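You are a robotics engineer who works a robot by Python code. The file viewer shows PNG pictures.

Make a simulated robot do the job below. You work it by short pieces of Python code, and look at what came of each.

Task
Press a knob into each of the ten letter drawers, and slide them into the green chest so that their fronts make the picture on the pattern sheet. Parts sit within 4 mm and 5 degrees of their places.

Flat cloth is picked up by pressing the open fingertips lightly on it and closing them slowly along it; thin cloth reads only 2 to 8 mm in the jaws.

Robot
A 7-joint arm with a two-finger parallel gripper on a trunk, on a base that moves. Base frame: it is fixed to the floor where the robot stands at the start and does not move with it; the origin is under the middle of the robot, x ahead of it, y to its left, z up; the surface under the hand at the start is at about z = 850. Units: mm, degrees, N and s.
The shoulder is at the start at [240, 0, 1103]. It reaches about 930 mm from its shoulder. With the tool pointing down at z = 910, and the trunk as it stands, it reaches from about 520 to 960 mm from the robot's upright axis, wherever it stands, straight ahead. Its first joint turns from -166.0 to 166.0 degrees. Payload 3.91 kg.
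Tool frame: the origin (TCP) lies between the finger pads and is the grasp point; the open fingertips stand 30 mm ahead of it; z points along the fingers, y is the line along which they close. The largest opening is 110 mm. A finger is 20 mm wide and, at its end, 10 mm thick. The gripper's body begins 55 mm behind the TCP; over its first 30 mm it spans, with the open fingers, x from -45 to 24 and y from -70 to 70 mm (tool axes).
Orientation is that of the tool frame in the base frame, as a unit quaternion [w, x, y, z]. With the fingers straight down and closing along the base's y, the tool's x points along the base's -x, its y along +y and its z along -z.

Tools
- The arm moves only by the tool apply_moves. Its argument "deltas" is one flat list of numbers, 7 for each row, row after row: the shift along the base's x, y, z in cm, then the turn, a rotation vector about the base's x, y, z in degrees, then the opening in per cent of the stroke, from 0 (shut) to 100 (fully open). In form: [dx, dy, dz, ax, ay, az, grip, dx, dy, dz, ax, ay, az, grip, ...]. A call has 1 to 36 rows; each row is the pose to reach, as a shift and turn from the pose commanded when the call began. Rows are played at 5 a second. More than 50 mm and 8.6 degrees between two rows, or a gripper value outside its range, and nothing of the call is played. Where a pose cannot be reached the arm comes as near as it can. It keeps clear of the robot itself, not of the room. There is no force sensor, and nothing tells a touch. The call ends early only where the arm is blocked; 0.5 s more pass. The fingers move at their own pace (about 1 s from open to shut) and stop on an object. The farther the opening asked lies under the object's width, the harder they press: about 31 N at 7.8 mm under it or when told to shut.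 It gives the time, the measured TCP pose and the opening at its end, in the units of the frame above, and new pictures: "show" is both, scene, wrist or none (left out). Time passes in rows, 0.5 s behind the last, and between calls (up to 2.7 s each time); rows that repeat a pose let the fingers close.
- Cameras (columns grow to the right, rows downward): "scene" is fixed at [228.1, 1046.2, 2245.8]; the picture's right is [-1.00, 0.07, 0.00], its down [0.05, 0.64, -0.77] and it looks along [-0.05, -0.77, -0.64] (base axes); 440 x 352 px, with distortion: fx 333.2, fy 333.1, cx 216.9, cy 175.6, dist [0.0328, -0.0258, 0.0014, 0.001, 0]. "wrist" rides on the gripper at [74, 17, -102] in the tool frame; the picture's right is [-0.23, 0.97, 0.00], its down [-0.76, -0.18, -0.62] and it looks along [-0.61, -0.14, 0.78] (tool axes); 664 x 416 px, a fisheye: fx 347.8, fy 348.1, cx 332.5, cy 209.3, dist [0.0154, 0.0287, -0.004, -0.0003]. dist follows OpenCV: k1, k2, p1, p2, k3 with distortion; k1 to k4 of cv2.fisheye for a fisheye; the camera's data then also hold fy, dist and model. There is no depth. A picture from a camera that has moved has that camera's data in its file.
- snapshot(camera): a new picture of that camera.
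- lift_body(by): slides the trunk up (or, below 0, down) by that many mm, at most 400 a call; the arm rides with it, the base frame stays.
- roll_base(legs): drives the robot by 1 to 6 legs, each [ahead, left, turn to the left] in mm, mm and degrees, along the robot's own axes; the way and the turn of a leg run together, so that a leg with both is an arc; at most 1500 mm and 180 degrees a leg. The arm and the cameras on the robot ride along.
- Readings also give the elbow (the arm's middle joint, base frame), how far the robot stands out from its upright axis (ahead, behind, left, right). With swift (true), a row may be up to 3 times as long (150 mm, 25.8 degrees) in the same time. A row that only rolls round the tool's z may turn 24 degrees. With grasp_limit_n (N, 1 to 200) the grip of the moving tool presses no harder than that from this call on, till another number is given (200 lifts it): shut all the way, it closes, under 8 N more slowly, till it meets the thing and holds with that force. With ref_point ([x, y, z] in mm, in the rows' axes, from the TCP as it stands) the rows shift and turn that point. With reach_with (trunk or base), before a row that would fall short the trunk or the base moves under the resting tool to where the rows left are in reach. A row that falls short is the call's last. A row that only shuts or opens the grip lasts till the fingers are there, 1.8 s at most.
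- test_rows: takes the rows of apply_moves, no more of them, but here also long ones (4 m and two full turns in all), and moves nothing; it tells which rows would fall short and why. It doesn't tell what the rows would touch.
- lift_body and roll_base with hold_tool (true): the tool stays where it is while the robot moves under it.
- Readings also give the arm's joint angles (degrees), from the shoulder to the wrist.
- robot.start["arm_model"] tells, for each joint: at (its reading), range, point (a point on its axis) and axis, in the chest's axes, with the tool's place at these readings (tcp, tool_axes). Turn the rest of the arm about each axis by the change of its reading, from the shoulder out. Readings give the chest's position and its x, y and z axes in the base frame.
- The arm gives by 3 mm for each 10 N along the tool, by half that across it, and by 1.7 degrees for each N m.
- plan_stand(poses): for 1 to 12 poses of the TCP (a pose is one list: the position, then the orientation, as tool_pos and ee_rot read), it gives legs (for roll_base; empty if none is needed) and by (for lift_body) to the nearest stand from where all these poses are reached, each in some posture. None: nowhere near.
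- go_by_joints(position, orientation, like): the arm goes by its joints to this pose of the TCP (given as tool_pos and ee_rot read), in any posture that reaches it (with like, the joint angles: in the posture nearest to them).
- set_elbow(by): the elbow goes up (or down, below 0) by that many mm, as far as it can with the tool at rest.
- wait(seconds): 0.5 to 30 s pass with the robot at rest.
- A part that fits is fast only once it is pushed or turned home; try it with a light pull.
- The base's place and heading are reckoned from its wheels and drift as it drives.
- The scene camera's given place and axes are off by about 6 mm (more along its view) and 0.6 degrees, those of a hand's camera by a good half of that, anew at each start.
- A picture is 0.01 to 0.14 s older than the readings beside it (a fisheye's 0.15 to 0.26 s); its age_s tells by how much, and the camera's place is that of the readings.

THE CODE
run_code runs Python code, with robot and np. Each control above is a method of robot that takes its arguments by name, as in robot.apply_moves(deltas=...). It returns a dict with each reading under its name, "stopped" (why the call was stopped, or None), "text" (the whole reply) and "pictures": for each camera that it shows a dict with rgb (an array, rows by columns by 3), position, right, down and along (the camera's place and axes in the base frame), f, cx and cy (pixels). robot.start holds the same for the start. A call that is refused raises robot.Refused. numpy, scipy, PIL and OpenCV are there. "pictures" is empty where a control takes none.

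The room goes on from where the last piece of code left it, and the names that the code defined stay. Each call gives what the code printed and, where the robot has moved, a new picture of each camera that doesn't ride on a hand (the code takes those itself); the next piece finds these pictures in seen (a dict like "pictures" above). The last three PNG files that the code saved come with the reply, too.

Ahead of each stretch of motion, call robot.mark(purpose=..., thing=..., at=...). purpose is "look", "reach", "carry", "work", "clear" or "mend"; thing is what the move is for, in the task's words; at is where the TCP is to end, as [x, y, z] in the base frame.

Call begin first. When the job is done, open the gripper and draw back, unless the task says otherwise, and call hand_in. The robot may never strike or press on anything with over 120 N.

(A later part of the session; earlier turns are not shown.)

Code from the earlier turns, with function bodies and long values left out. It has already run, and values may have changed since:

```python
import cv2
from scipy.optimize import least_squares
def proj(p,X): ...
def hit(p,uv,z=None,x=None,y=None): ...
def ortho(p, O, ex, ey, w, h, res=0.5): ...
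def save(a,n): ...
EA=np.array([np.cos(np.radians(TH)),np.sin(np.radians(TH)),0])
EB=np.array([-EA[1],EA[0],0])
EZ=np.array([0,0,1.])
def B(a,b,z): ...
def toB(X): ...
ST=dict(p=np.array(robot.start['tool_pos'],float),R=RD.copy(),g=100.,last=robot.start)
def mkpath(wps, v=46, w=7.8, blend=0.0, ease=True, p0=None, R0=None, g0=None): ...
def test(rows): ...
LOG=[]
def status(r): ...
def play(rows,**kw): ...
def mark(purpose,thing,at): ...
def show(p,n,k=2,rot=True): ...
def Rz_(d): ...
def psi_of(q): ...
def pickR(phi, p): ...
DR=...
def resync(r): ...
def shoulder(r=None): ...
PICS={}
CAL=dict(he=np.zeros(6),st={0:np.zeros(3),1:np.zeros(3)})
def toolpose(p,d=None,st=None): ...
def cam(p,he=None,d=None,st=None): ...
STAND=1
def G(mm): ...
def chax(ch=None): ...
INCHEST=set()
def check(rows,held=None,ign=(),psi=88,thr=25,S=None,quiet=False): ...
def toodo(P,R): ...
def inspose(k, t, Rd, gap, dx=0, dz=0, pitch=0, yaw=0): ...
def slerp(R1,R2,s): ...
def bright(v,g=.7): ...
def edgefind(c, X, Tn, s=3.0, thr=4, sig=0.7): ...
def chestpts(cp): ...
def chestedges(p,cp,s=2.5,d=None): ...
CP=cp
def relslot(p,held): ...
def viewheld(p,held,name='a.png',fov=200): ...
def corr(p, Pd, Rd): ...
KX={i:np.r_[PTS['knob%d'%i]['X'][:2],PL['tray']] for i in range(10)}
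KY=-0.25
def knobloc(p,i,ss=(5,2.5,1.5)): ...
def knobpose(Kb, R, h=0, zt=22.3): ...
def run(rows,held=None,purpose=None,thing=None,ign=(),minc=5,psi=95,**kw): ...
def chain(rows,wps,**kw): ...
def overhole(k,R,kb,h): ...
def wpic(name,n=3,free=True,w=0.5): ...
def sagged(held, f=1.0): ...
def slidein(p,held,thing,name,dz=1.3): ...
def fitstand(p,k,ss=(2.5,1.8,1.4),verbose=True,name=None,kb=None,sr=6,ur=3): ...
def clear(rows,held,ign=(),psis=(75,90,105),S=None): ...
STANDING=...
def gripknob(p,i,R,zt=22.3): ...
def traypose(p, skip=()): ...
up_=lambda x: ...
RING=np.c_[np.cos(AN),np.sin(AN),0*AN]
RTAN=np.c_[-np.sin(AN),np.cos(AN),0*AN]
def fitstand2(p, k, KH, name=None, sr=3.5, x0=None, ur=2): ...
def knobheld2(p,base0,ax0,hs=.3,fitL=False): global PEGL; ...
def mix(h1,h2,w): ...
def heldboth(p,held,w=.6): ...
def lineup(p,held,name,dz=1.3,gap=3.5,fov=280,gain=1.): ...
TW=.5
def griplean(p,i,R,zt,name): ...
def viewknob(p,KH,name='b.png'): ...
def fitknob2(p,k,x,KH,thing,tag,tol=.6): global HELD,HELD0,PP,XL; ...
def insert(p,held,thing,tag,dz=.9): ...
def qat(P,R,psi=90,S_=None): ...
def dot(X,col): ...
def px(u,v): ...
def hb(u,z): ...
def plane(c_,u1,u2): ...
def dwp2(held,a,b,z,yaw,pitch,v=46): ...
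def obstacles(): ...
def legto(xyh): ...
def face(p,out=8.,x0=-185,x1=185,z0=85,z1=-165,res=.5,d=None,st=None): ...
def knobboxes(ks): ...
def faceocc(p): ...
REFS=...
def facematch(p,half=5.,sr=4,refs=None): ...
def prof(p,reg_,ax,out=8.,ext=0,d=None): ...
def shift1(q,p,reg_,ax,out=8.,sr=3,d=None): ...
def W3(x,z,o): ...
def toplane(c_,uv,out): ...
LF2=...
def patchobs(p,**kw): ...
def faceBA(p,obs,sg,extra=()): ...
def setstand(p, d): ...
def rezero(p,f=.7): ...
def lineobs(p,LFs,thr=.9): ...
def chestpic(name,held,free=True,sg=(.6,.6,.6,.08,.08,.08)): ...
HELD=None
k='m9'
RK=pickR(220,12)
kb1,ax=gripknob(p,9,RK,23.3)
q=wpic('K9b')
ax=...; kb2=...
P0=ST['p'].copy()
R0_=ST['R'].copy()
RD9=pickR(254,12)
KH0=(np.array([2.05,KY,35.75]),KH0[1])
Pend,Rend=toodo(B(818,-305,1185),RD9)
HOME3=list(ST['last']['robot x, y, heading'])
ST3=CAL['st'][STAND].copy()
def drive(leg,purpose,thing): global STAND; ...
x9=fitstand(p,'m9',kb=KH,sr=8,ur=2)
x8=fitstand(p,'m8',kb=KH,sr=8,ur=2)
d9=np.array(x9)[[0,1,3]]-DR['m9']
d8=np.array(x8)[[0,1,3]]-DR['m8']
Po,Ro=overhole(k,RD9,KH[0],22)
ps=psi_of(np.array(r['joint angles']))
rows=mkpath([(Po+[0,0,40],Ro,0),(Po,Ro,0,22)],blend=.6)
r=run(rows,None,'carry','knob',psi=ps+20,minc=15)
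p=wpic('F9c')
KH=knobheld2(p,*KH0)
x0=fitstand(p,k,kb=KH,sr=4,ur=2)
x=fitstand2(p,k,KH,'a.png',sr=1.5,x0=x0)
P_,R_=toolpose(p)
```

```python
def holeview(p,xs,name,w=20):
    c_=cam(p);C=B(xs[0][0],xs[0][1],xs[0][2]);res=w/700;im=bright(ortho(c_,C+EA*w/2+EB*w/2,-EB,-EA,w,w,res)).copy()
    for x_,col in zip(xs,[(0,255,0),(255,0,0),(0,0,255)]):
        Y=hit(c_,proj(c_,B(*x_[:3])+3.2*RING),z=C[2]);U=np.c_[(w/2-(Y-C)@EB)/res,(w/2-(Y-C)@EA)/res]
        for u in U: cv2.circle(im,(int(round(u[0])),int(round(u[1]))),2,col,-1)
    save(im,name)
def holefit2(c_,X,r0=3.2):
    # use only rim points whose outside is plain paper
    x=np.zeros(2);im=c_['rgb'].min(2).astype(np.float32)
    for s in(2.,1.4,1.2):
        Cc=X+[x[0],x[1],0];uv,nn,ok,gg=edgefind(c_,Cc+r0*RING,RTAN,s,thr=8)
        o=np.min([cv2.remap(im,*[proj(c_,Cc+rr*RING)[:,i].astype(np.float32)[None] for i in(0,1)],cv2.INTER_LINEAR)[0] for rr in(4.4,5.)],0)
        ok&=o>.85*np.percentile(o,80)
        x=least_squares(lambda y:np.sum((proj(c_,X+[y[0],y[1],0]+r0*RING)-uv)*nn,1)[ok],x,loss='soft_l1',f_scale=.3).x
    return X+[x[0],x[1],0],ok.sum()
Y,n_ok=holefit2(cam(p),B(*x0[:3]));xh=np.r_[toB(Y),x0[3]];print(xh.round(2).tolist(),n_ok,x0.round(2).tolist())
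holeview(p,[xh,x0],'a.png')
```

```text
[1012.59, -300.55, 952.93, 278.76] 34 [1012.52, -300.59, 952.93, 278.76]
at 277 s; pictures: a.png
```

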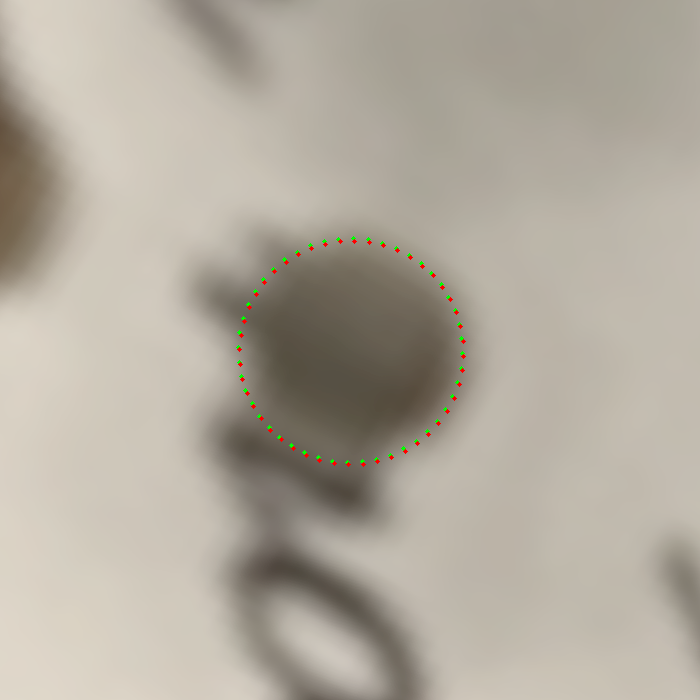

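```python
x=xh;p=fitknob2(p,k,x,KH,'drawer with the text','G9');print('psi',psi_of(np.array(ST['last']['joint angles'])))
```

```text
hole - knob [  1.1  -0.7 -22.2]
t 277.4 tcpB [1014.6 -307.1  997.7] err [-0.7  0.4 -0.8] rot err [-0.1  0.1  0.3] grip 16.2 q [44.0, 101.7, -106.3, 53.4, 120.3, -79.8, -68.6] elbB [ 642.9 -360.9 1222.1] chest z 1159.6  
G9b hole - knob [-0.56, -0.06, -8.93] z 953.6
hole - knob [-0.34, -0.04, -8.93]
t 279.1 tcpB [1014.1 -307.7  993.8] err [-0.9 -0.1  0.5] rot err [-0.1  0.1  0.3] grip 16.2 q [43.8, 102.1, -108.0, 53.6, 121.7, -78.8, -69.0] elbB [ 642.6 -356.3 1223.6] chest z 1159.0  
held up by 0.7
t 279.8 tcpB [1015.  -308.   990.4] err [-0.  -0.4  6.4] rot err [ 0.  -0.2  0.2] grip 16.2 q [43.9, 101.6, -107.8, 53.5, 121.2, -78.5, -69.2] elbB [ 645.3 -358.9 1221.5] chest z 1159.5  
pressed, held up by 6.2 seat height 0.7
t 281.0 tcpB [1015.2 -306.5 1010.2] err [ 0.3  1.1 -1.3] rot err [-0.3  0.   0.3] grip 16.2 q [44.0, 102.9, -106.2, 53.2, 121.1, -80.7, -68.7] elbB [ 642.4 -357.6 1229.5] chest z 1159.9  
held change [-0.59, 0.03, 0.06, 0.62, 0.31, -0.23] {'bt': (13, -0.13), 'bv+1': (7, -0.05), 'fh+1': (24, -0.03), 'fh-1': (6, 0.72), 'fv+1': (13, 0.45), 'lb+1': (1, 0.24), 'lt-1': (9, 0.06)}
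tex n 21055 res 0.15 [-0.44, 0.09, 1.51, -0.22, 0.01, -0.17] sd [0.02, 0.01, 0.05, 0.05, 0.09, 0.02]
held change [0.1, -0.03, -0.03, 0.21, 0.14, 0.2] {'bt': (13, -0.02), 'bv+1': (7, -0.04), 'fh+1': (24, 0.08), 'fh-1': (8, -0.33), 'fv+1': (15, 0.17), 'fv-1': (3, -0.74), 'lb+1': (2, 0.05), 'lt-1': (9, 0.59)}
  back: edges - print [-0.16, 0.5, 0.01]
psi 69.78053498071444
at 281 s; pictures: scene, b.png
```

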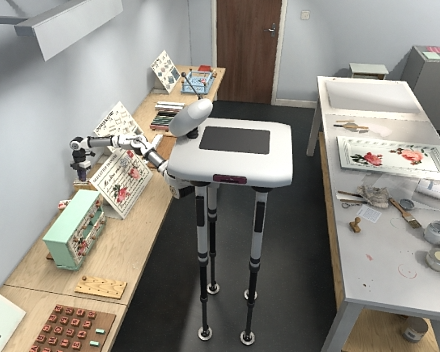

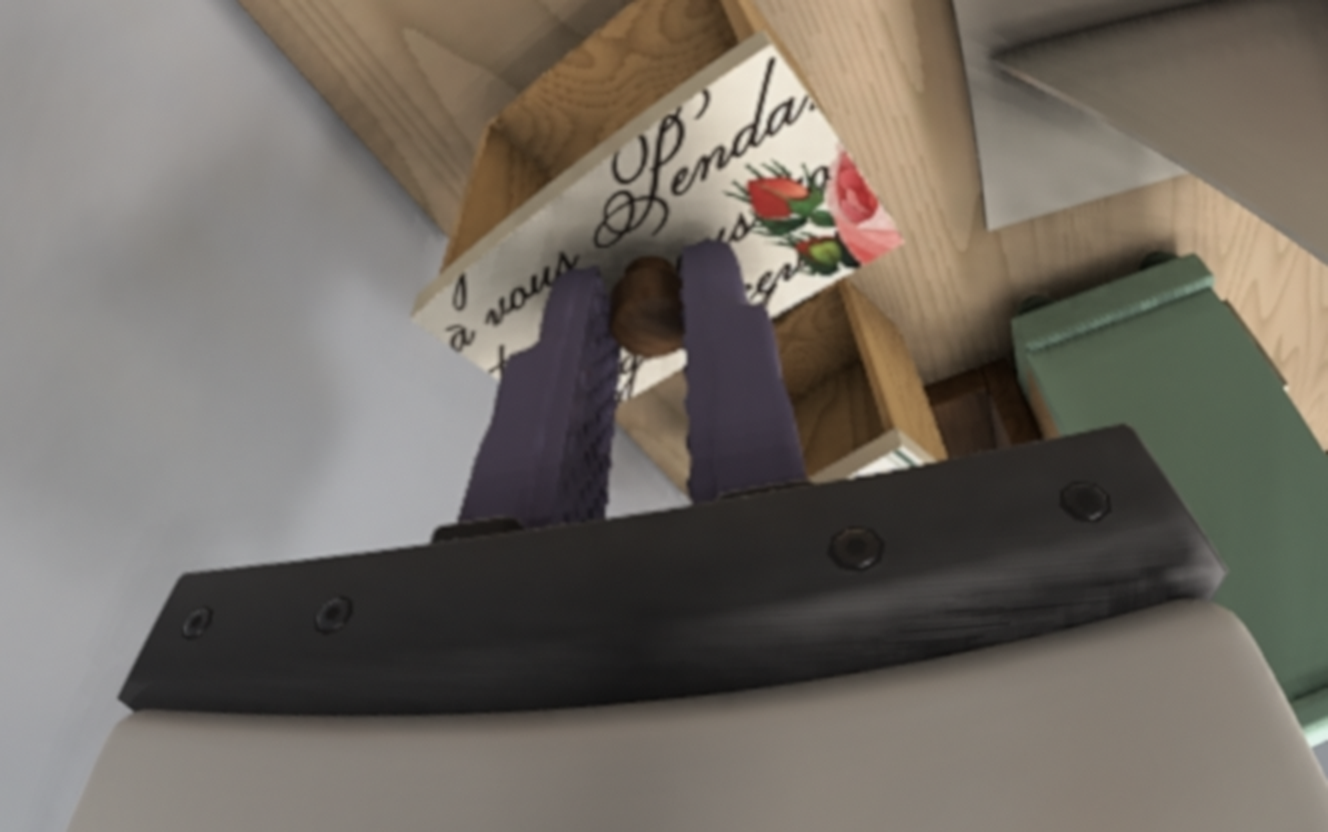

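```python
rows=mkpath([dwp2(HELD,1008,-301,1060,280,3,40),dwp2(HELD,985,-298,1160,292,22),dwp2(HELD,945,-285,1245,318,52)],blend=1.)
print(clear(rows,HELD,psis=(60,75,95))[:7]);check(rows,HELD,psi=75);test(rows)
dv=B(-185,0,0);rr=[(rows[-1][0]+dv*s,rows[-1][1],15) for s in np.linspace(0,1,8)]
print([clear([x_]*2,HELD,psis=(70,100),S=shoulder()[0]+dv*s)[:1] for x_,s in zip(rr,np.linspace(0,1,8))])
```

```text
[(('held', 'table'), 36), (('forearm', 'sheet'), 39), (('body', 'wall'), 40), (('held', 'wall'), 40), (('j6', 'wall'), 58)]
12 rows; near: {} 
 q min [  44.  101. -101.   53.  113.  -85.  -93.] max [ 82. 119. -76. 100. 120. -51. -68.]
every row is in reach
[[(('held', 'wall'), 58)], [], [(('held', 'sheet'), 60)], [(('held', 'sheet'), 44)], [(('held', 'sheet'), 27)], [(('held', 'sheet'), 16)], [(('held', 'sheet'), 31)], [(('held', 'sheet'), 50)]]
at 281 s; pictures: scene
```

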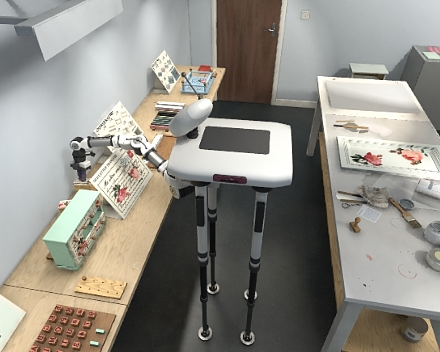

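```python
rows=mkpath([dwp2(HELD,1008,-301,1060,280,3,40),dwp2(HELD,985,-298,1165,292,22),dwp2(HELD,942,-280,1262,320,52)],blend=1.)
r=run(rows,HELD,'carry','drawer with the text',psi=75,minc=15)
assert np.linalg.norm(np.array(r['tool_pos'])-ST['p'])<6
r=drive(legto(HOME3),'carry','drawer with the text');CAL['st'][STAND]=ST3.copy()
p=wpic('G9d');show(p,'a.png',rot=False);print('psi',psi_of(np.array(ST['last']['joint angles'])),toB(shoulder()[0]))
Hs=sagged(HELD,.45);Pi,Ri=inspose(*Hs,gap=26,dz=1.5);Pj,Rj=inspose(*Hs,gap=42,dz=5)
rows=mkpath([dwp2(HELD,690,-120,1190,338,52),dwp2(HELD,650,0,1085,352,58),dwp2(HELD,648,48,1012,358.6,77),(Pj,Rj,0,30),(Pi,Ri,0,14)],blend=1.)
print(clear(rows,HELD,psis=(75,90,110))[:7]);check(rows,HELD,psi=90);test(rows)
```

```text
12 rows; near: {} 
 q min [  44.  101. -101.   53.  115.  -85.  -95.] max [ 82. 120. -74.  98. 120. -53. -68.]
t 284.3 tcpB [ 919.2 -286.3 1284.9] err [ 0.5  0.7 -2. ] rot err [ 0.2  0.2 -0.1] grip 16.2 q [77.2, 107.7, -64.4, 98.4, 100.8, -65.7, -90.0] elbB [ 470.1 -461.6 1284.1] chest z 1158.4  
None [-89.0, -124.8, -13.4] moved [-185.8   -3.6    1.8]
t 286.8 tcpB [ 733.2 -289.9 1285.7] err [0. 0. 0.] rot err [0. 0. 0.] grip 16.2 q [77.2, 107.7, -64.4, 98.3, 100.8, -65.7, -89.9] elbB [ 287.4 -467.3 1280.7] chest z 1158.6  
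psi 92.6165614602619 [ 177.1 -141.9 1158.6]
[(('held', 'chest'), 19), (('held', 'knob_post'), 19), (('held', 'knob_here'), 19), (('held', 'lid'), 24), (('held', 'knob_long'), 26), (('held', 'knob_stamp'), 31), (('held', 'knob_m10'), 45)]
15 rows; near: {('held', 'lid'): (24, 6), ('held', 'knob_post'): (19, 14), ('held', 'knob_here'): (19, 14), ('held', 'chest'): (19, 14)} 
 q min [  33.   81. -111.  100.   -9.  -99.  -90.] max [ 78. 109. -63. 141. 102. -64. -54.]
every row is in reach
at 287 s; pictures: scene, a.png
```

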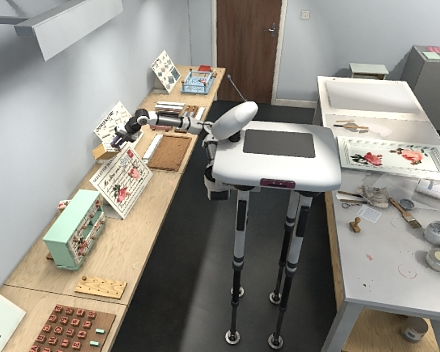

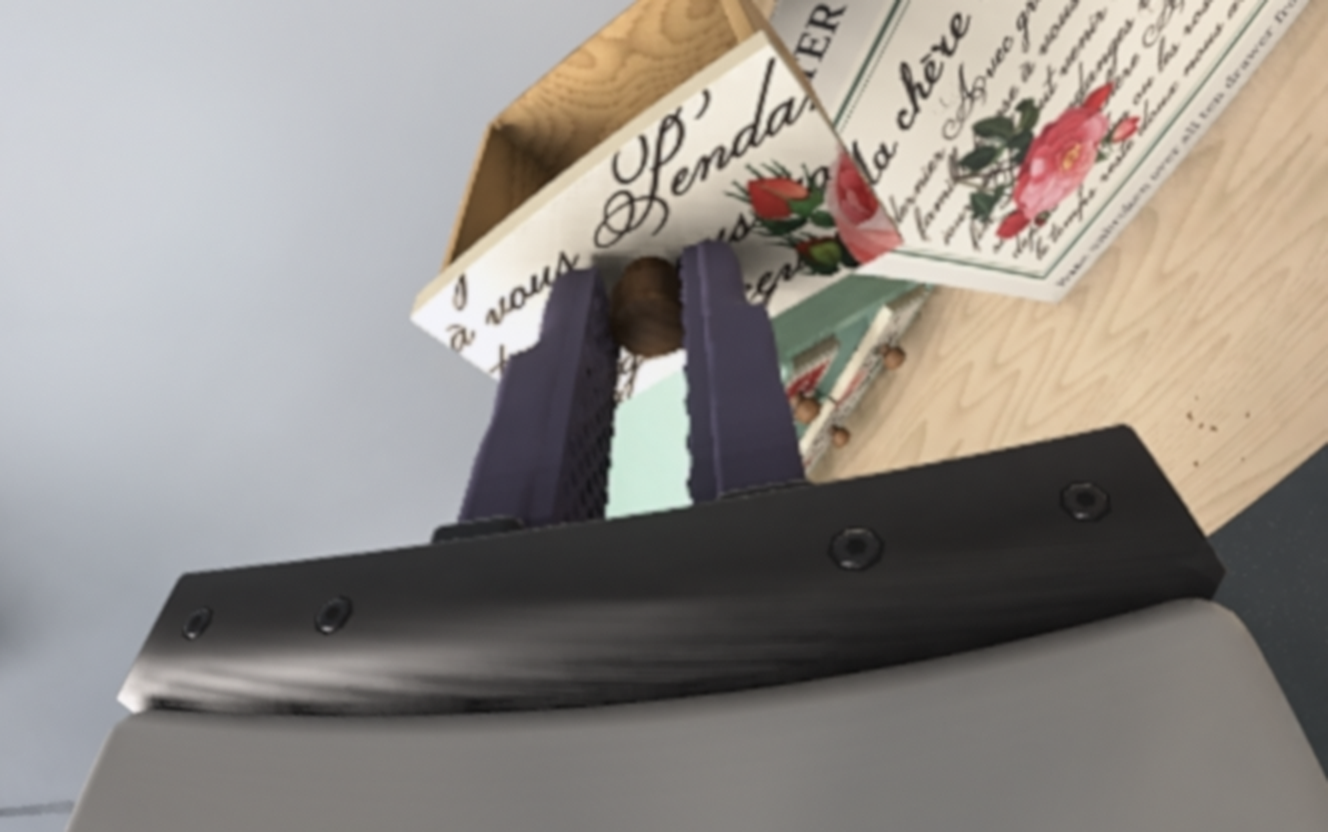

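```python
r=run(rows,HELD,'carry','drawer with the text',psi=90,minc=12)
REFS['K9a']=['temps','m10'];PICS['K9a'].update(standing={'m8','m9'},inchest=set(INCHEST),held=None)
def faceBA(p,obs,sg,extra=()):
    nms=sorted({n for f in obs for n,_ in f[2]}|{p['name']});gs=sorted({f[0] for f in obs})
    D0={n:PICS[n]['d'].copy() for n in nms};E={n:chestedges(PICS[n],CP,1.8) for n in nms if n[0]!='K' and (n!=p['name'] or 'edges' in extra)};Xc=chestpts(CP)[0]
    o0=np.array([4. if g=='plinth' else 8.9 for g in gs]);so=np.array([3. if g=='plinth' else .6 for g in gs])
    def f(y,parts=False):
        D={n:y[6*i:6*i+6] for i,n in enumerate(nms)};O=dict(zip(gs,y[6*len(nms):]));C={n:cam(PICS[n],d=D[n]) for n in nms};o=[];rp=[]
        for g,axs,ob_,w in obs:
            V=np.array([toplane(C[n],uv,O[g])[0][axs] for n,uv in ob_]);e=(V-V.mean(0)).ravel();rp.append(e);o.append(e*w/.25)
        for n,(idx,uv,nn,w) in E.items():
            if len(idx): o.append(np.sum((proj(C[n],Xc[idx])-uv)*nn,1)*w/.6*min(1,np.sqrt(30/len(idx))))
        if parts: return rp
        e=np.concatenate(o)
        return np.concatenate([np.sign(e)*np.sqrt(np.log1p(e*e))]+[(D[n]-D0[n])/sg if n==p['name'] else D[n]/np.array([.9,.9,.5,.08,.08,.08]) for n in nms]+[(y[6*len(nms):]-o0)/so])
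    s=least_squares(f,np.r_[np.concatenate([D0[n] for n in nms]),o0]+1e-3);i=nms.index(p['name']);sd=np.sqrt(np.diag(np.linalg.inv(s.jac.T@s.jac)))
    print(p['name'],'d',s.x[6*i:6*i+6].round(2).tolist(),'bench',toB(s.x[6*i:6*i+3]).round(2),'sd',sd[6*i:6*i+6].round(2).tolist(),'outs',dict(zip(gs,s.x[6*len(nms):].round(2).tolist())),'rms %.2f'%np.sqrt(np.mean(np.concatenate(f(s.x,True))**2)),'edges',len(E.get(p['name'],[[]])[0]))
    return {n:s.x[6*i:6*i+6] for i,n in enumerate(nms)},s
p=wpic('G9e');p.update(standing=set(STANDING),inchest=set(INCHEST),held=Hs)
obs=lineobs(p,LF2)+patchobs(p);print(len(obs),{(o[0],o[2][0][0]) for o in obs})
D,s_=faceBA(p,obs,np.array([4,4,.6,.08,.08,.25]))
H1=heldboth(p,Hs,TW);relslot(dict(p,d=D['G9e']),H1)
viewheld(dict(p,d=D['G9e']),H1,'a.png',300);show(p,'b.png',rot=False)
```

```text
15 rows; near: {('held', 'knob_post'): (19, 14), ('held', 'knob_here'): (19, 14), ('held', 'chest'): (19, 14)} 
 q min [  33.   81. -111.  100.   -9.  -99.  -90.] max [ 78. 109. -63. 141. 102. -64. -54.]
t 290.8 tcpB [648.2  55.4 987.5] err [-0.8 -0.   0.1] rot err [0.4 0.2 0.4] grip 16.2 q [24.4, 101.2, -120.1, 132.6, 4.4, -98.0, -32.4] elbB [ 513.9 -261.1 1210.7] chest z 1156.8  
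27 {('Ma', 'H3l1'), ('here', 'L5in'), ('Ma', 'G9e'), ('m10', 'K9a'), ('here', 'F8in'), ('Ma', 'R6d'), ('Ma', 'M2j')}
G9e d [-0.53, 3.07, -0.5, -0.03, 0.03, 0.06] bench [-1.2  2.9 -0.5] sd [1.28, 0.68, 0.28, 0.08, 0.07, 0.23] outs {'Ma': 8.96, 'here': 8.48, 'm10': 9.29} rms 0.52 edges 0
tex n 21049 res 0.14 [0.11, -0.02, 0.25, -0.49, -1.82, 0.2] sd [0.02, 0.01, 0.05, 0.05, 0.08, 0.02]
held change [-0.25, 0.05, 0.0, 0.01, 0.76, -0.05] {'bt': (14, -0.04), 'bv+1': (2, -1.11), 'fh+1': (24, -0.05), 'fh-1': (8, 0.14), 'fv+1': (16, -0.15), 'fv-1': (5, 0.07), 'lb+1': (1, 0.24), 'lt-1': (2, -0.36)}
  back: edges - print [0.55, 1.17, 0.05]
back (right,up,out) [-4.97, -3.26, 27.93] front [-3.98, -0.09, 131.82] rot(pitch,yaw,roll) [-1.75, 0.54, -0.23]
at 291 s; pictures: scene, a.png, b.png
```

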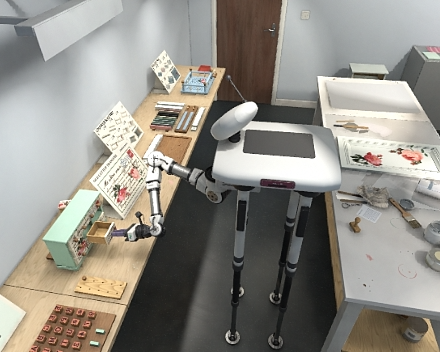

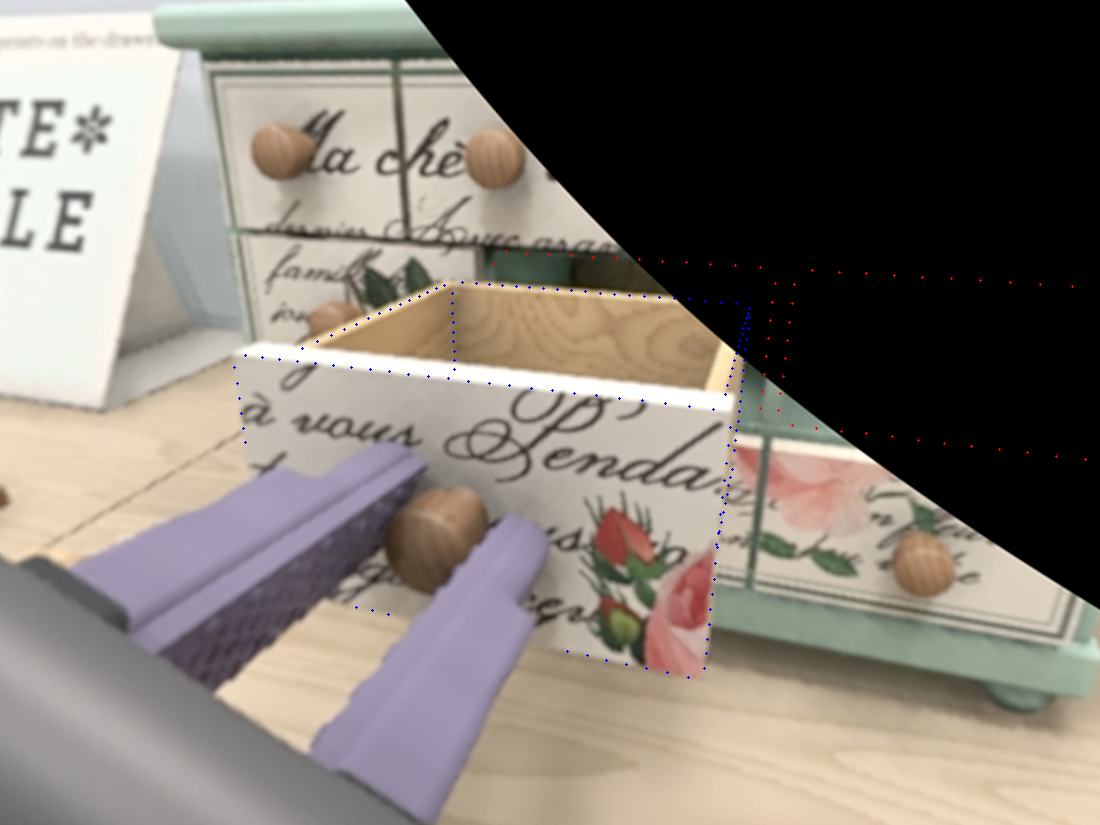

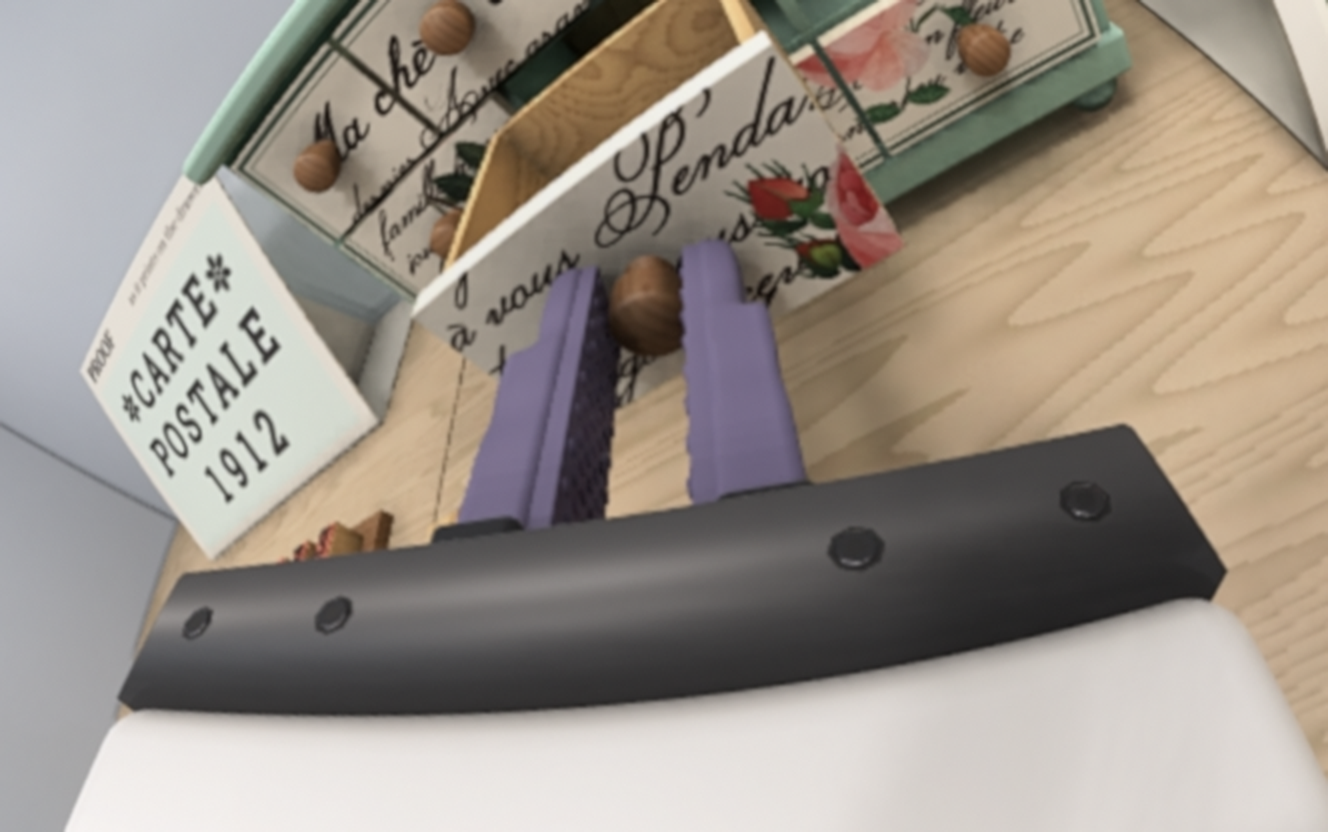

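```python
HELDREF={('R6in','rose'),('T7in','temps'),('L5in','long'),('F8in','m10'),('H3in','here'),('P4in','post')}
REFS['R6in']=['here','post','stamp','long','rose'];REFS['F8in']=['Ma','here','temps','m10']
def patchobs(p,**kw):
    M=facematch(p,**kw);cnt={}
    for m in M: cnt[m[:2]]=cnt.get(m[:2],0)+1
    return [(k_,[0] if (nm,k_) in HELDREF else [0,1],[(nm,proj(cam(PICS[nm]),X)),(p['name'],uv[None])],min(1,np.sqrt(4/cnt[(nm,k_)]))) for nm,k_,X,uv,d in M]
p['d']=D['G9e'].copy()
for it in range(2):
    obs=lineobs(p,LF2)+patchobs(p,sr=3);from collections import Counter;print(len(obs),dict(Counter((o[0],o[2][0][0]) for o in obs)))
    p['d'][2:]=0
    D,s_=faceBA(p,obs,np.array([4,4,.6,.08,.08,.25]),('edges',) if it else ());p['d']=D['G9e'].copy()
relslot(p,H1);viewheld(p,H1,'a.png',240)
```

```text
105 {('Ma', 'G9e'): 3, ('Ma', 'M2j'): 18, ('Ma', 'H3in'): 11, ('Ma', 'H3l1'): 7, ('Ma', 'L5in'): 3, ('here', 'L5in'): 14, ('here', 'R6d'): 9, ('here', 'R6in'): 2, ('rose', 'R6in'): 1, ('Ma', 'T7in'): 4, ('Ma', 'F8in'): 14, ('here', 'F8in'): 18, ('m10', 'F8in'): 1}
G9e d [-1.11, 3.57, -0.33, -0.13, 0.06, -0.11] bench [-1.9  3.2 -0.3] sd [0.58, 0.5, 0.25, 0.07, 0.07, 0.16] outs {'Ma': 9.23, 'here': 9.38, 'm10': 8.89, 'rose': 8.35} rms 0.16 edges 0
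105 {('Ma', 'G9e'): 3, ('Ma', 'M2j'): 18, ('Ma', 'H3in'): 11, ('Ma', 'H3l1'): 7, ('Ma', 'L5in'): 3, ('here', 'L5in'): 14, ('here', 'R6d'): 8, ('here', 'R6in'): 2, ('rose', 'R6in'): 1, ('Ma', 'T7in'): 4, ('Ma', 'F8in'): 14, ('here', 'F8in'): 19, ('m10', 'F8in'): 1}
G9e d [0.19, 3.22, -0.49, -0.1, 0.05, 0.12] bench [-0.6  3.2 -0.5] sd [0.6, 0.51, 0.25, 0.06, 0.07, 0.17] outs {'Ma': 9.19, 'here': 9.27, 'm10': 8.89, 'rose': 8.66} rms 0.17 edges 10
back (right,up,out) [-5.42, -3.27, 27.27] front [-4.34, -0.09, 131.16] rot(pitch,yaw,roll) [-1.75, 0.59, -0.16]
at 291 s; pictures: a.png
```

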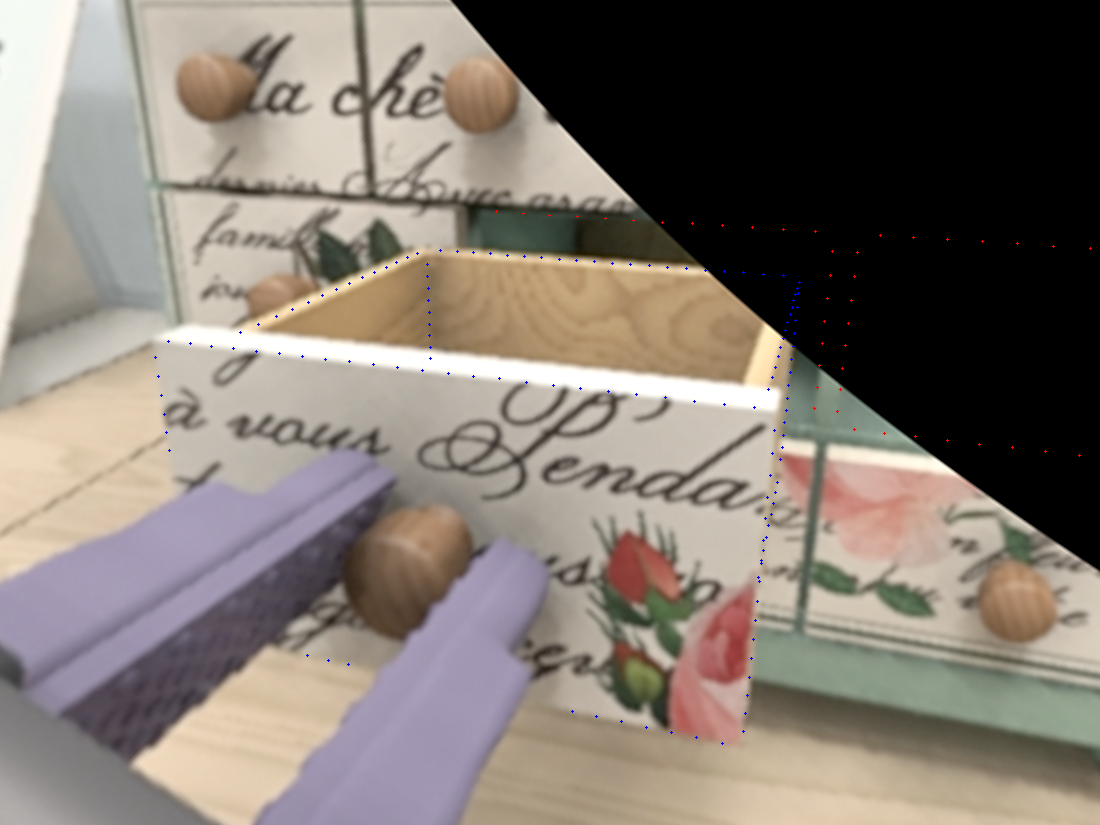

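```python
dm=(np.array([-1.11,3.57,-.33,-.13,.06,-.11])+D['G9e'])/2;setstand(p,dm);relslot(p,H1)
mark('carry','drawer with the text into its opening',inspose(*H1,gap=3)[0])
def lineup2(p,held,name,dz=.9,gap=4,via=None,gain=.95,fov=200):
    Pc,Rc=corr(p,*inspose(*held,gap=gap,dz=dz));n,r=chax();n=Rz_(CAL['st'][STAND][2]).T@n
    d=Pc-ST['p'];lat=d-n*(d@n);Pc=Pc-lat*(1-gain)
    play(mkpath(([(Pc-n*via,Rc,0,8)] if via else [])+[(Pc,Rc,0,7)],blend=.3))
    p=chestpic(name,held);held=heldboth(p,held,TW);b,f=relslot(p,held);viewheld(p,held,'a.png',fov);return p,held,b
p,H2,b=lineup2(p,H1,'G9l0',via=9)
```

```text
stand 5 [-3.49, 4.4, -0.03]
back (right,up,out) [-5.14, -3.19, 27.94] front [-4.27, -0.01, 131.83] rot(pitch,yaw,roll) [-1.75, 0.48, -0.15]
t 292.7 tcpB [671.9  51.9 987.2] err [-0.7  0.8  0. ] rot err [0.4 0.1 0.3] grip 16.2 q [24.5, 101.7, -121.3, 129.3, 2.9, -95.6, -31.7] elbB [ 512.1 -259.5 1214.1] chest z 1157.7  
  features 133
G9l0 d [0.24, -0.11, -0.06, -0.09, 0.01, 0.07] bench [ 0.3 -0.1 -0.1] sd [0.28, 0.21, 0.22, 0.06, 0.07, 0.07] outs {'Ma': 9.23, 'here': 9.15, 'm10': 8.94, 'rose': 9.58} rms 0.17 edges 9
tex n 20995 res 0.13 [0.13, -0.03, 0.0, -0.02, -0.43, 0.04] sd [0.02, 0.01, 0.05, 0.05, 0.08, 0.02]
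held change [-0.0, 0.0, 0.0, 0.0, 0.0, 0.0] {'bt': (15, 0.71), 'bv+1': (2, 0.11), 'fh+1': (24, -0.57), 'fh-1': (7, -0.21), 'fv+1': (14, -0.21), 'fv-1': (3, 0.45), 'lt-1': (8, -1.13)}
  back: edges - print [0.0, 0.0, 0.0]
back (right,up,out) [-0.28, 0.9, 2.85] front [0.12, 1.53, 106.79] rot(pitch,yaw,roll) [-0.35, 0.22, -0.17]
at 293 s; pictures: scene, a.png
```

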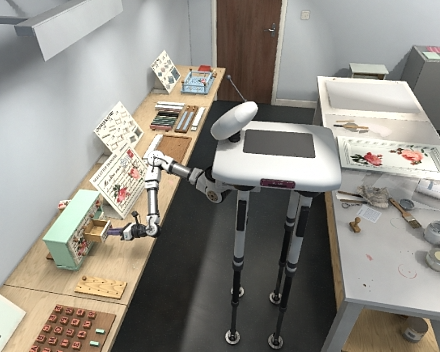

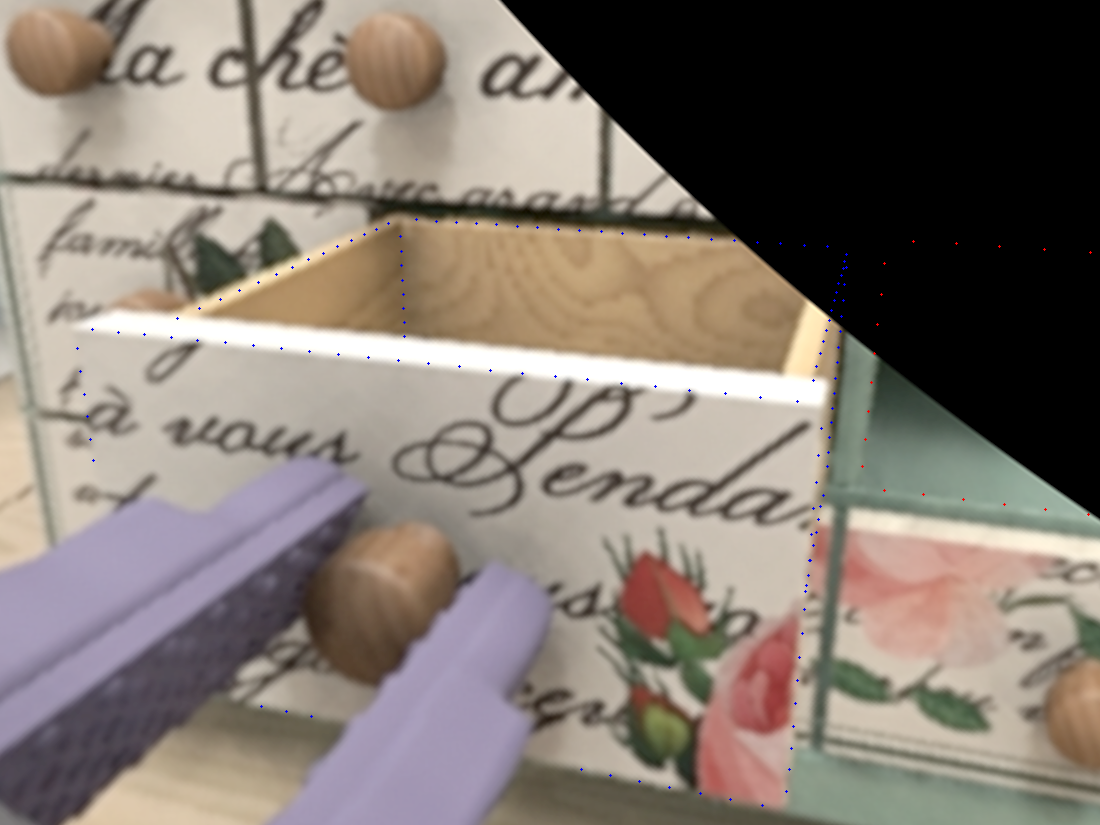

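```python
HELD=H2;q,f=slidein(p,H2,'drawer with the text','G9in',dz=.6);show(q,'b.png',rot=False);save(bright(face(q,res=.3)),'a.png')
```

```text
t 294.1 tcpB [680.7  52.2 985.4] err [-1.6  1.  -0.7] rot err [-0.   0.  -0.1] grip 16.2 q [24.1, 101.4, -121.5, 127.4, 2.7, -95.0, -32.1] elbB [ 515.9 -258.  1210.7] chest z 1157.7  
lag [-0.2 -0.3  0.9]
t 295.9 tcpB [769.4  49.4 985.5] err [-3.4  0.4  0. ] rot err [-0.   0.  -0.1] grip 16.2 q [24.0, 101.0, -121.0, 113.2, 2.8, -81.0, -33.3] elbB [ 515.9 -258.  1210.7] chest z 1159.2  
lag [0.4 0.4 2.7]
  features 126
G9in d [0.91, -0.18, 0.65, -0.07, 0.02, 0.08] bench [0.9 0.  0.7] sd [0.18, 0.1, 0.14, 0.06, 0.07, 0.06] outs {'Ma': 9.21, 'here': 9.12, 'm10': 9.56, 'post': 9.28} rms 0.13 edges 10
back (right,up,out) [0.19, 1.32, -95.03] front [-0.44, 1.12, 8.91] rot(pitch,yaw,roll) [0.11, -0.35, 0.26]
at 296 s; pictures: scene, b.png, a.png
```

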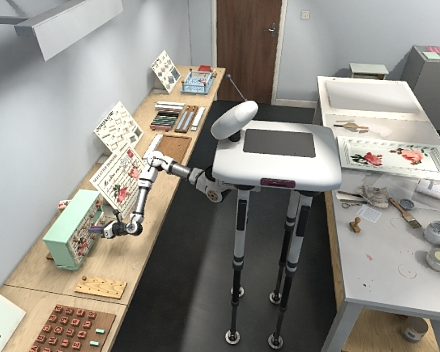

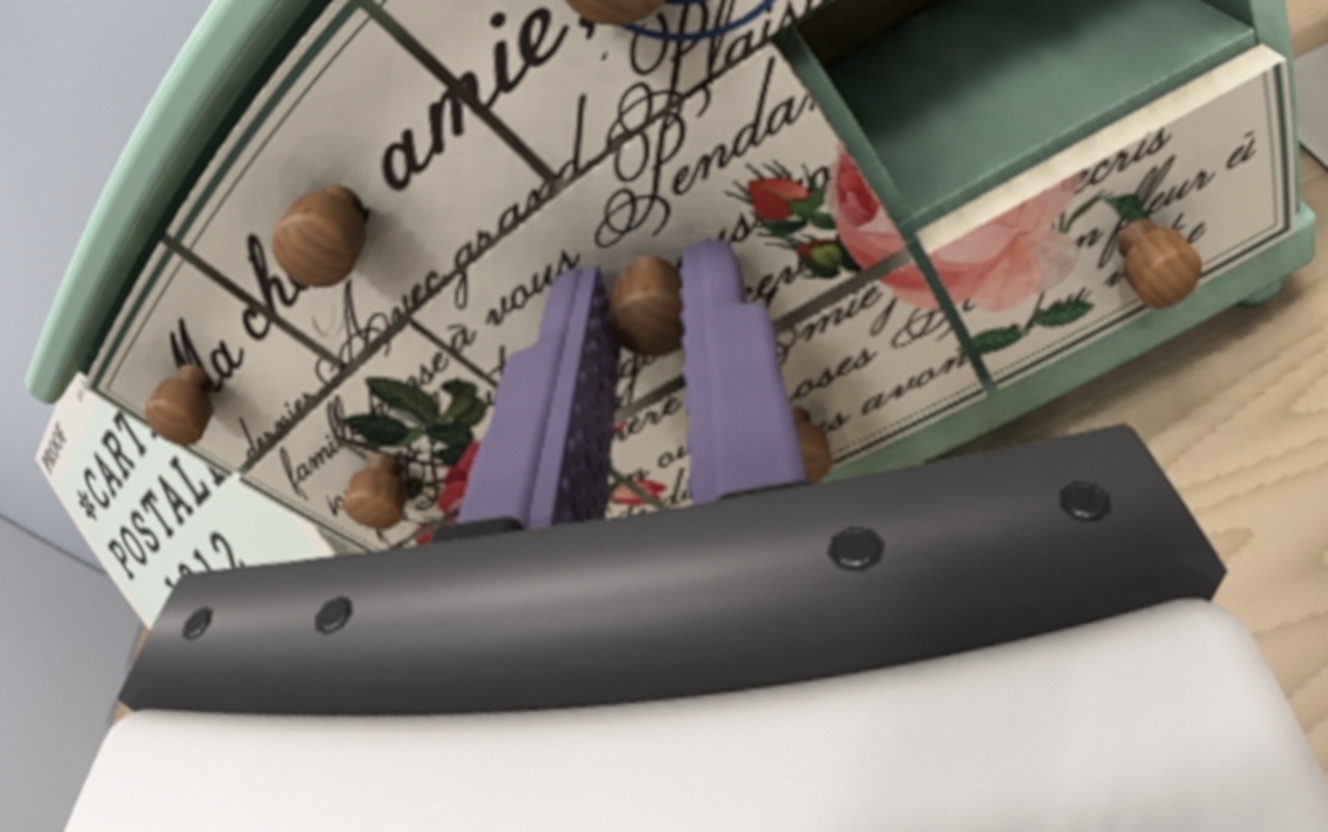

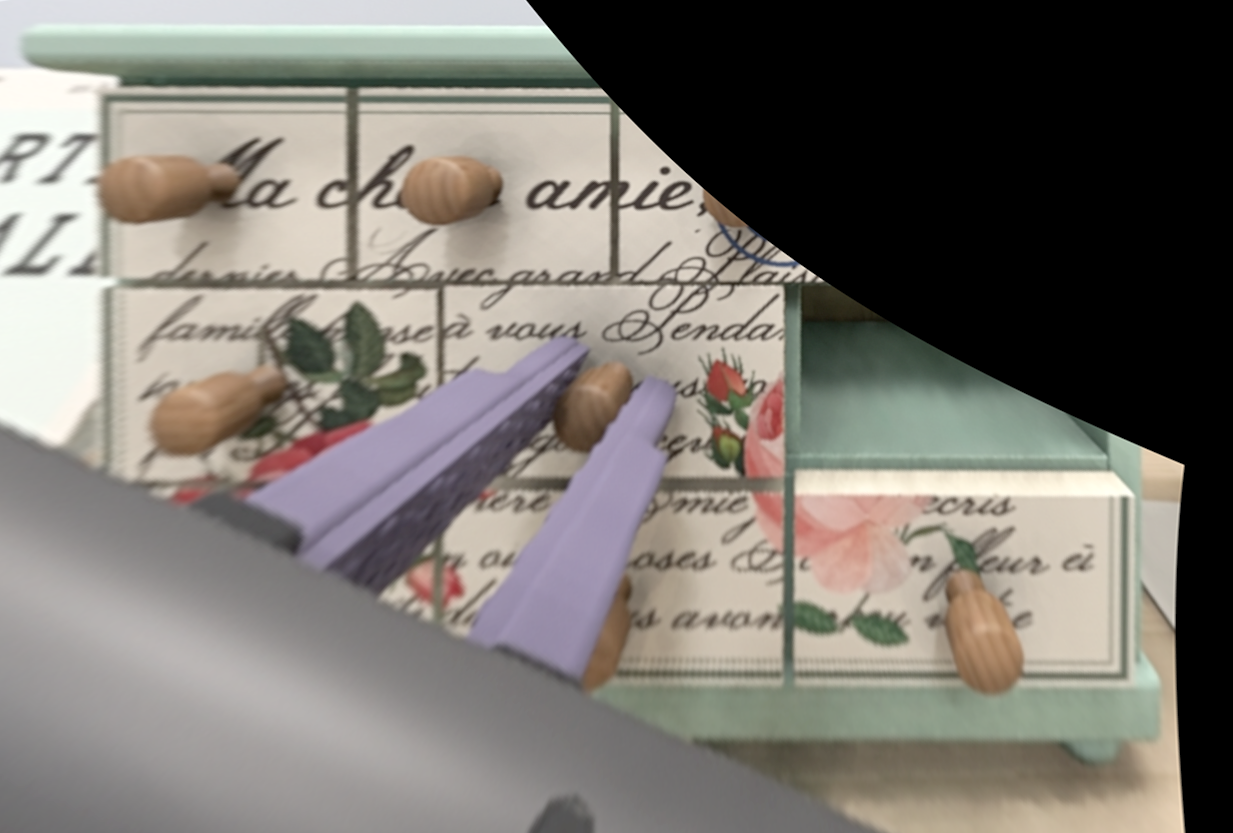

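```python
INCHEST.add('m9');HELD=None;PICS['G9in']['inchest']=set(INCHEST);PICS['G9in']['held']=None
REFS['G9in']=['here','post','m10','m9','long','rose'];HELDREF.add(('G9in','m9'))
for phi,pp in ((170,12),(180,12),(180,16),(190,16),(200,16),(190,20)):
    P,Rr=knobpose(KX[8],pickR(phi,pp),0,23.3);P2=P+[0,0,36];print(phi,pp,qat(P,Rr,90,shoulder()[0]),clear([(P,Rr,G(36)),(P2,Rr,G(36))],None,ign=('tray','table'),psis=(90,110))[:3])
k='m8';RK=pickR(182,14)
n_,r_=chax();P0=ST['p'].copy()
Ph,Rh=knobpose(KX[8],RK,36,23.3)
rows0=mkpath([(P0,ST['R'],G(30))])
rows1=chain(rows0,[(P0-n_*45,None,G(34),30),(B(690,180,985),slerp(ST['R'],Rh,.5),G(36)),(Ph+B(-14,0,14),Rh,G(36)),(Ph,Rh,G(36),20)],blend=.8)
print(clear(rows1[3:],None,psis=(70,90,120))[:7]);check(rows1,None,ign=('knob_m9',),psi=95)
test(rows1)
```

```text
170 12 ([-10.0, 85.0, -92.0, 53.0, 76.0, -82.0, 75.0], 33) [(('body', 'knob_Ma'), 29), (('body', 'knob_m10'), 31), (('body', 'chest'), 32)]
180 12 ([-9.0, 85.0, -92.0, 55.0, 77.0, -80.0, 66.0], 35) [(('body', 'knob_Ma'), 22), (('body', 'chest'), 26), (('body', 'knob_m10'), 30)]
180 16 ([-7.0, 85.0, -93.0, 60.0, 72.0, -79.0, 70.0], 36) [(('body', 'knob_Ma'), 27), (('body', 'chest'), 32), (('body', 'knob_m10'), 32)]
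190 16 ([-5.0, 85.0, -93.0, 62.0, 73.0, -77.0, 60.0], 38) [(('body', 'chest'), 22), (('body', 'knob_Ma'), 23), (('body', 'lid'), 31)]
200 16 ([-4.0, 85.0, -93.0, 64.0, 75.0, -75.0, 50.0], 39) [(('body', 'chest'), 12), (('body', 'lid'), 21), (('body', 'knob_Ma'), 24)]
190 20 ([-3.0, 85.0, -93.0, 67.0, 69.0, -75.0, 64.0], 39) [(('body', 'knob_Ma'), 26), (('body', 'chest'), 28), (('body', 'knob_m10'), 34)]
[(('fingers', 'tray'), 20), (('body', 'knob_Ma'), 23), (('fingers', 'knob_m9'), 26), (('body', 'chest'), 27), (('body', 'knob_m10'), 33), (('body', 'lid'), 34), (('fingers', 'knob_here'), 39)]
27 rows; near: {('fingers', 'chest'): (7, 1), ('fingers', 'tray'): (20, 26), ('body', 'knob_Ma'): (23, 26)} 
 q min [  -7.   76. -105.   59.  -11. -118.  -61.] max [ 34.  87. -86. 119.  72. -79.  66.]
every row is in reach
at 296 s; pictures: scene
```

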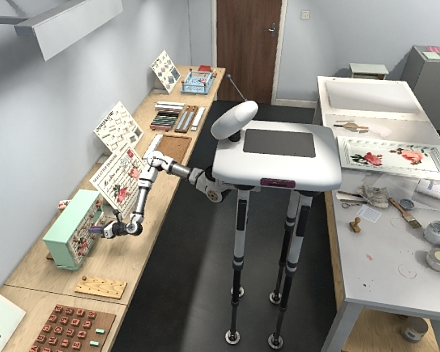

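```python
mark('clear','drawer with the text',rows1[3][0])
play(rows1[:1])
mark('reach','knob',Ph)
r=play(rows1[1:])
p=wpic('KAa');X,e=knobloc(p,8);print(toB(X),toB(KX[8]),e,psi_of(np.array(ST['last']['joint angles'])))
show(p,'a.png',rot=False)
```

```text
t 297.0 tcpB [769.4  49.5 985.6] err [-3.5  0.5  0.1] rot err [ 0.   0.2 -0. ] grip 16.9 q [24.0, 101.1, -121.0, 113.2, 2.9, -81.1, -33.4] elbB [ 515.9 -258.  1210.7] chest z 1159.2  
t 302.9 tcpB [753.5 255.6 934.2] err [-1.2  0.3 -0.5] rot err [ 0.1 -0.1 -0. ] grip 35.9 q [-7.6, 79.5, -75.8, 59.9, 61.1, -90.3, 62.8] elbB [ 526.7  -59.1 1101.9] chest z 1159.6  
[755.8 258.7 864.1] [756.1 258.9 864.1] 0.1165525609711544 107.38422905183751
at 303 s; pictures: scene, a.png
```

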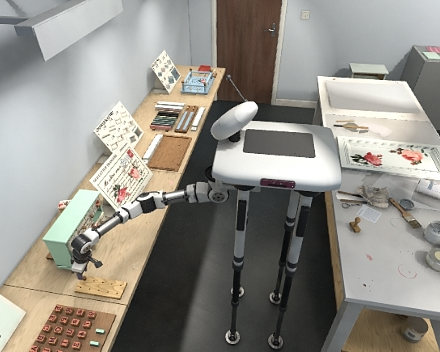

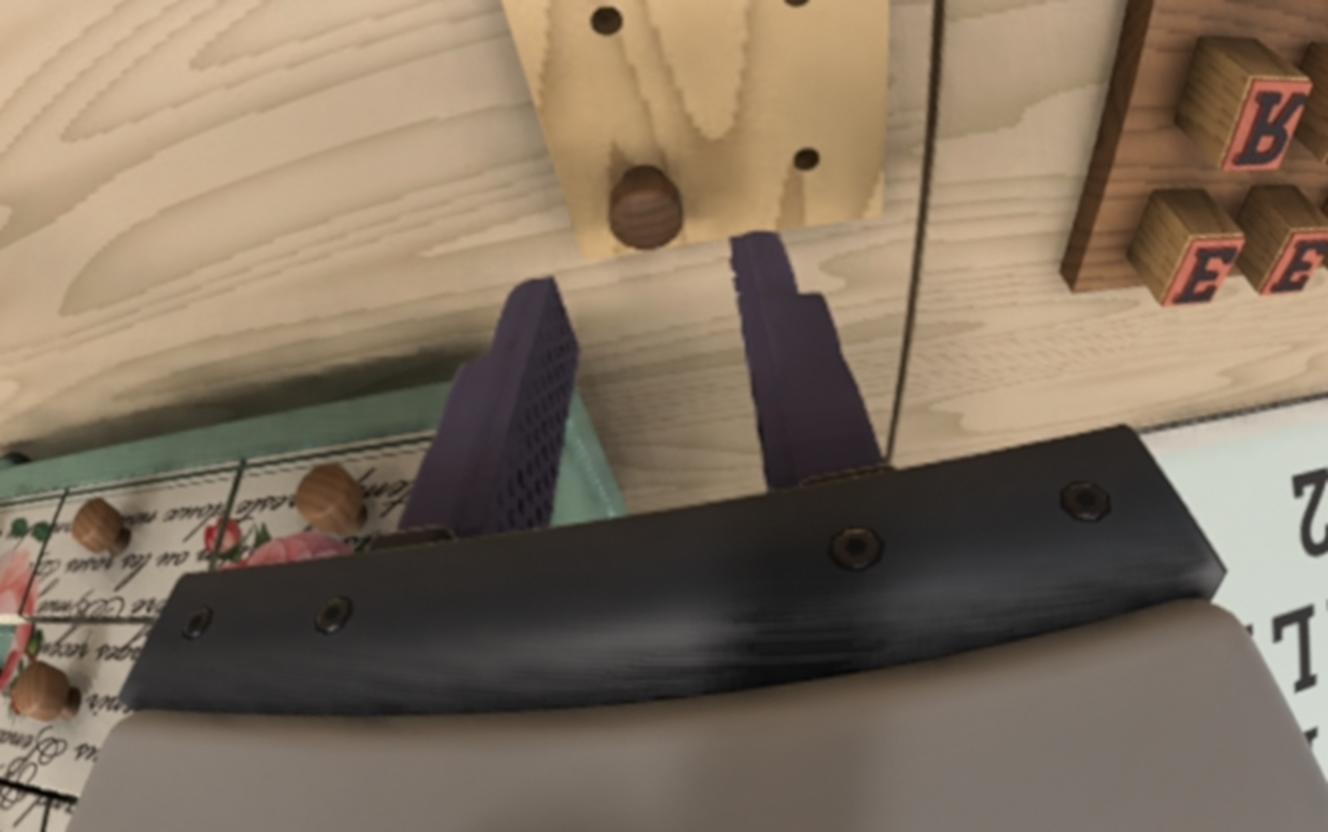

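```python
kb1,ax=gripknob(p,8,RK,23.3);q=wpic('KAb')
xt,H_=traypose(q,skip=[8]);P_,R_=toolpose(q);kb2=(H_(xt,8)-P_)@R_;ax=R_.T@EZ;print('from holes',kb2.round(2).tolist())
KH0=(np.array([(kb1[0]+2*kb2[0])/3,KY,(kb1[2]+2*kb2[2])/3]),ax)
P0=ST['p'].copy();R0_=ST['R'].copy();RD8=pickR(257.5,14)
Pend,Rend=toodo(B(835,-137,1185),RD8)
rows=mkpath([(P0+[0,0,14],None,0,10),(P0+B(-14,0,52),None,0,30),(B(695,200,1070),slerp(R0_,Rend,.25),0),(B(735,60,1175),slerp(R0_,Rend,.6),0),(Pend,Rend,0)],blend=1.0)
print(clear(rows[3:],None,psis=(90,110,130))[:5]);check(rows,None,ign=('tray',),psi=110);test(rows)
```

```text
t 305.2 tcpB [752.7 256.9 898.8] err [-2.1  1.6 -0.3] rot err [ 0.1 -0.2 -0.1] grip 16.5 q [-7.9, 76.6, -76.6, 58.9, 59.1, -87.7, 62.7] elbB [ 523.8  -56.7 1082.5] chest z 1159.5  
knob base in tool [2.24, -0.9, 35.66] grip 16.5
tray holes [6, 7, 9] [620.87, 262.45, 863.42, -1.75, 3.39] sd [0.08, 0.12, 0.13, 0.06, 0.02]
from holes [2.47, -1.03, 36.26]
[(('body', 'knob_Ma'), 28), (('body', 'lid'), 42), (('fingers', 'sheet'), 43), (('body', 'chest'), 46), (('fingers', 'lid'), 59)]
16 rows; near: {('fingers', 'table'): (20, 0)} 
 q min [  -9.   76.  -75.   46.   58. -107.  -53.] max [ 28. 100. -62.  86.  92. -89.  63.]
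every row is in reach
at 306 s; pictures: scene
```

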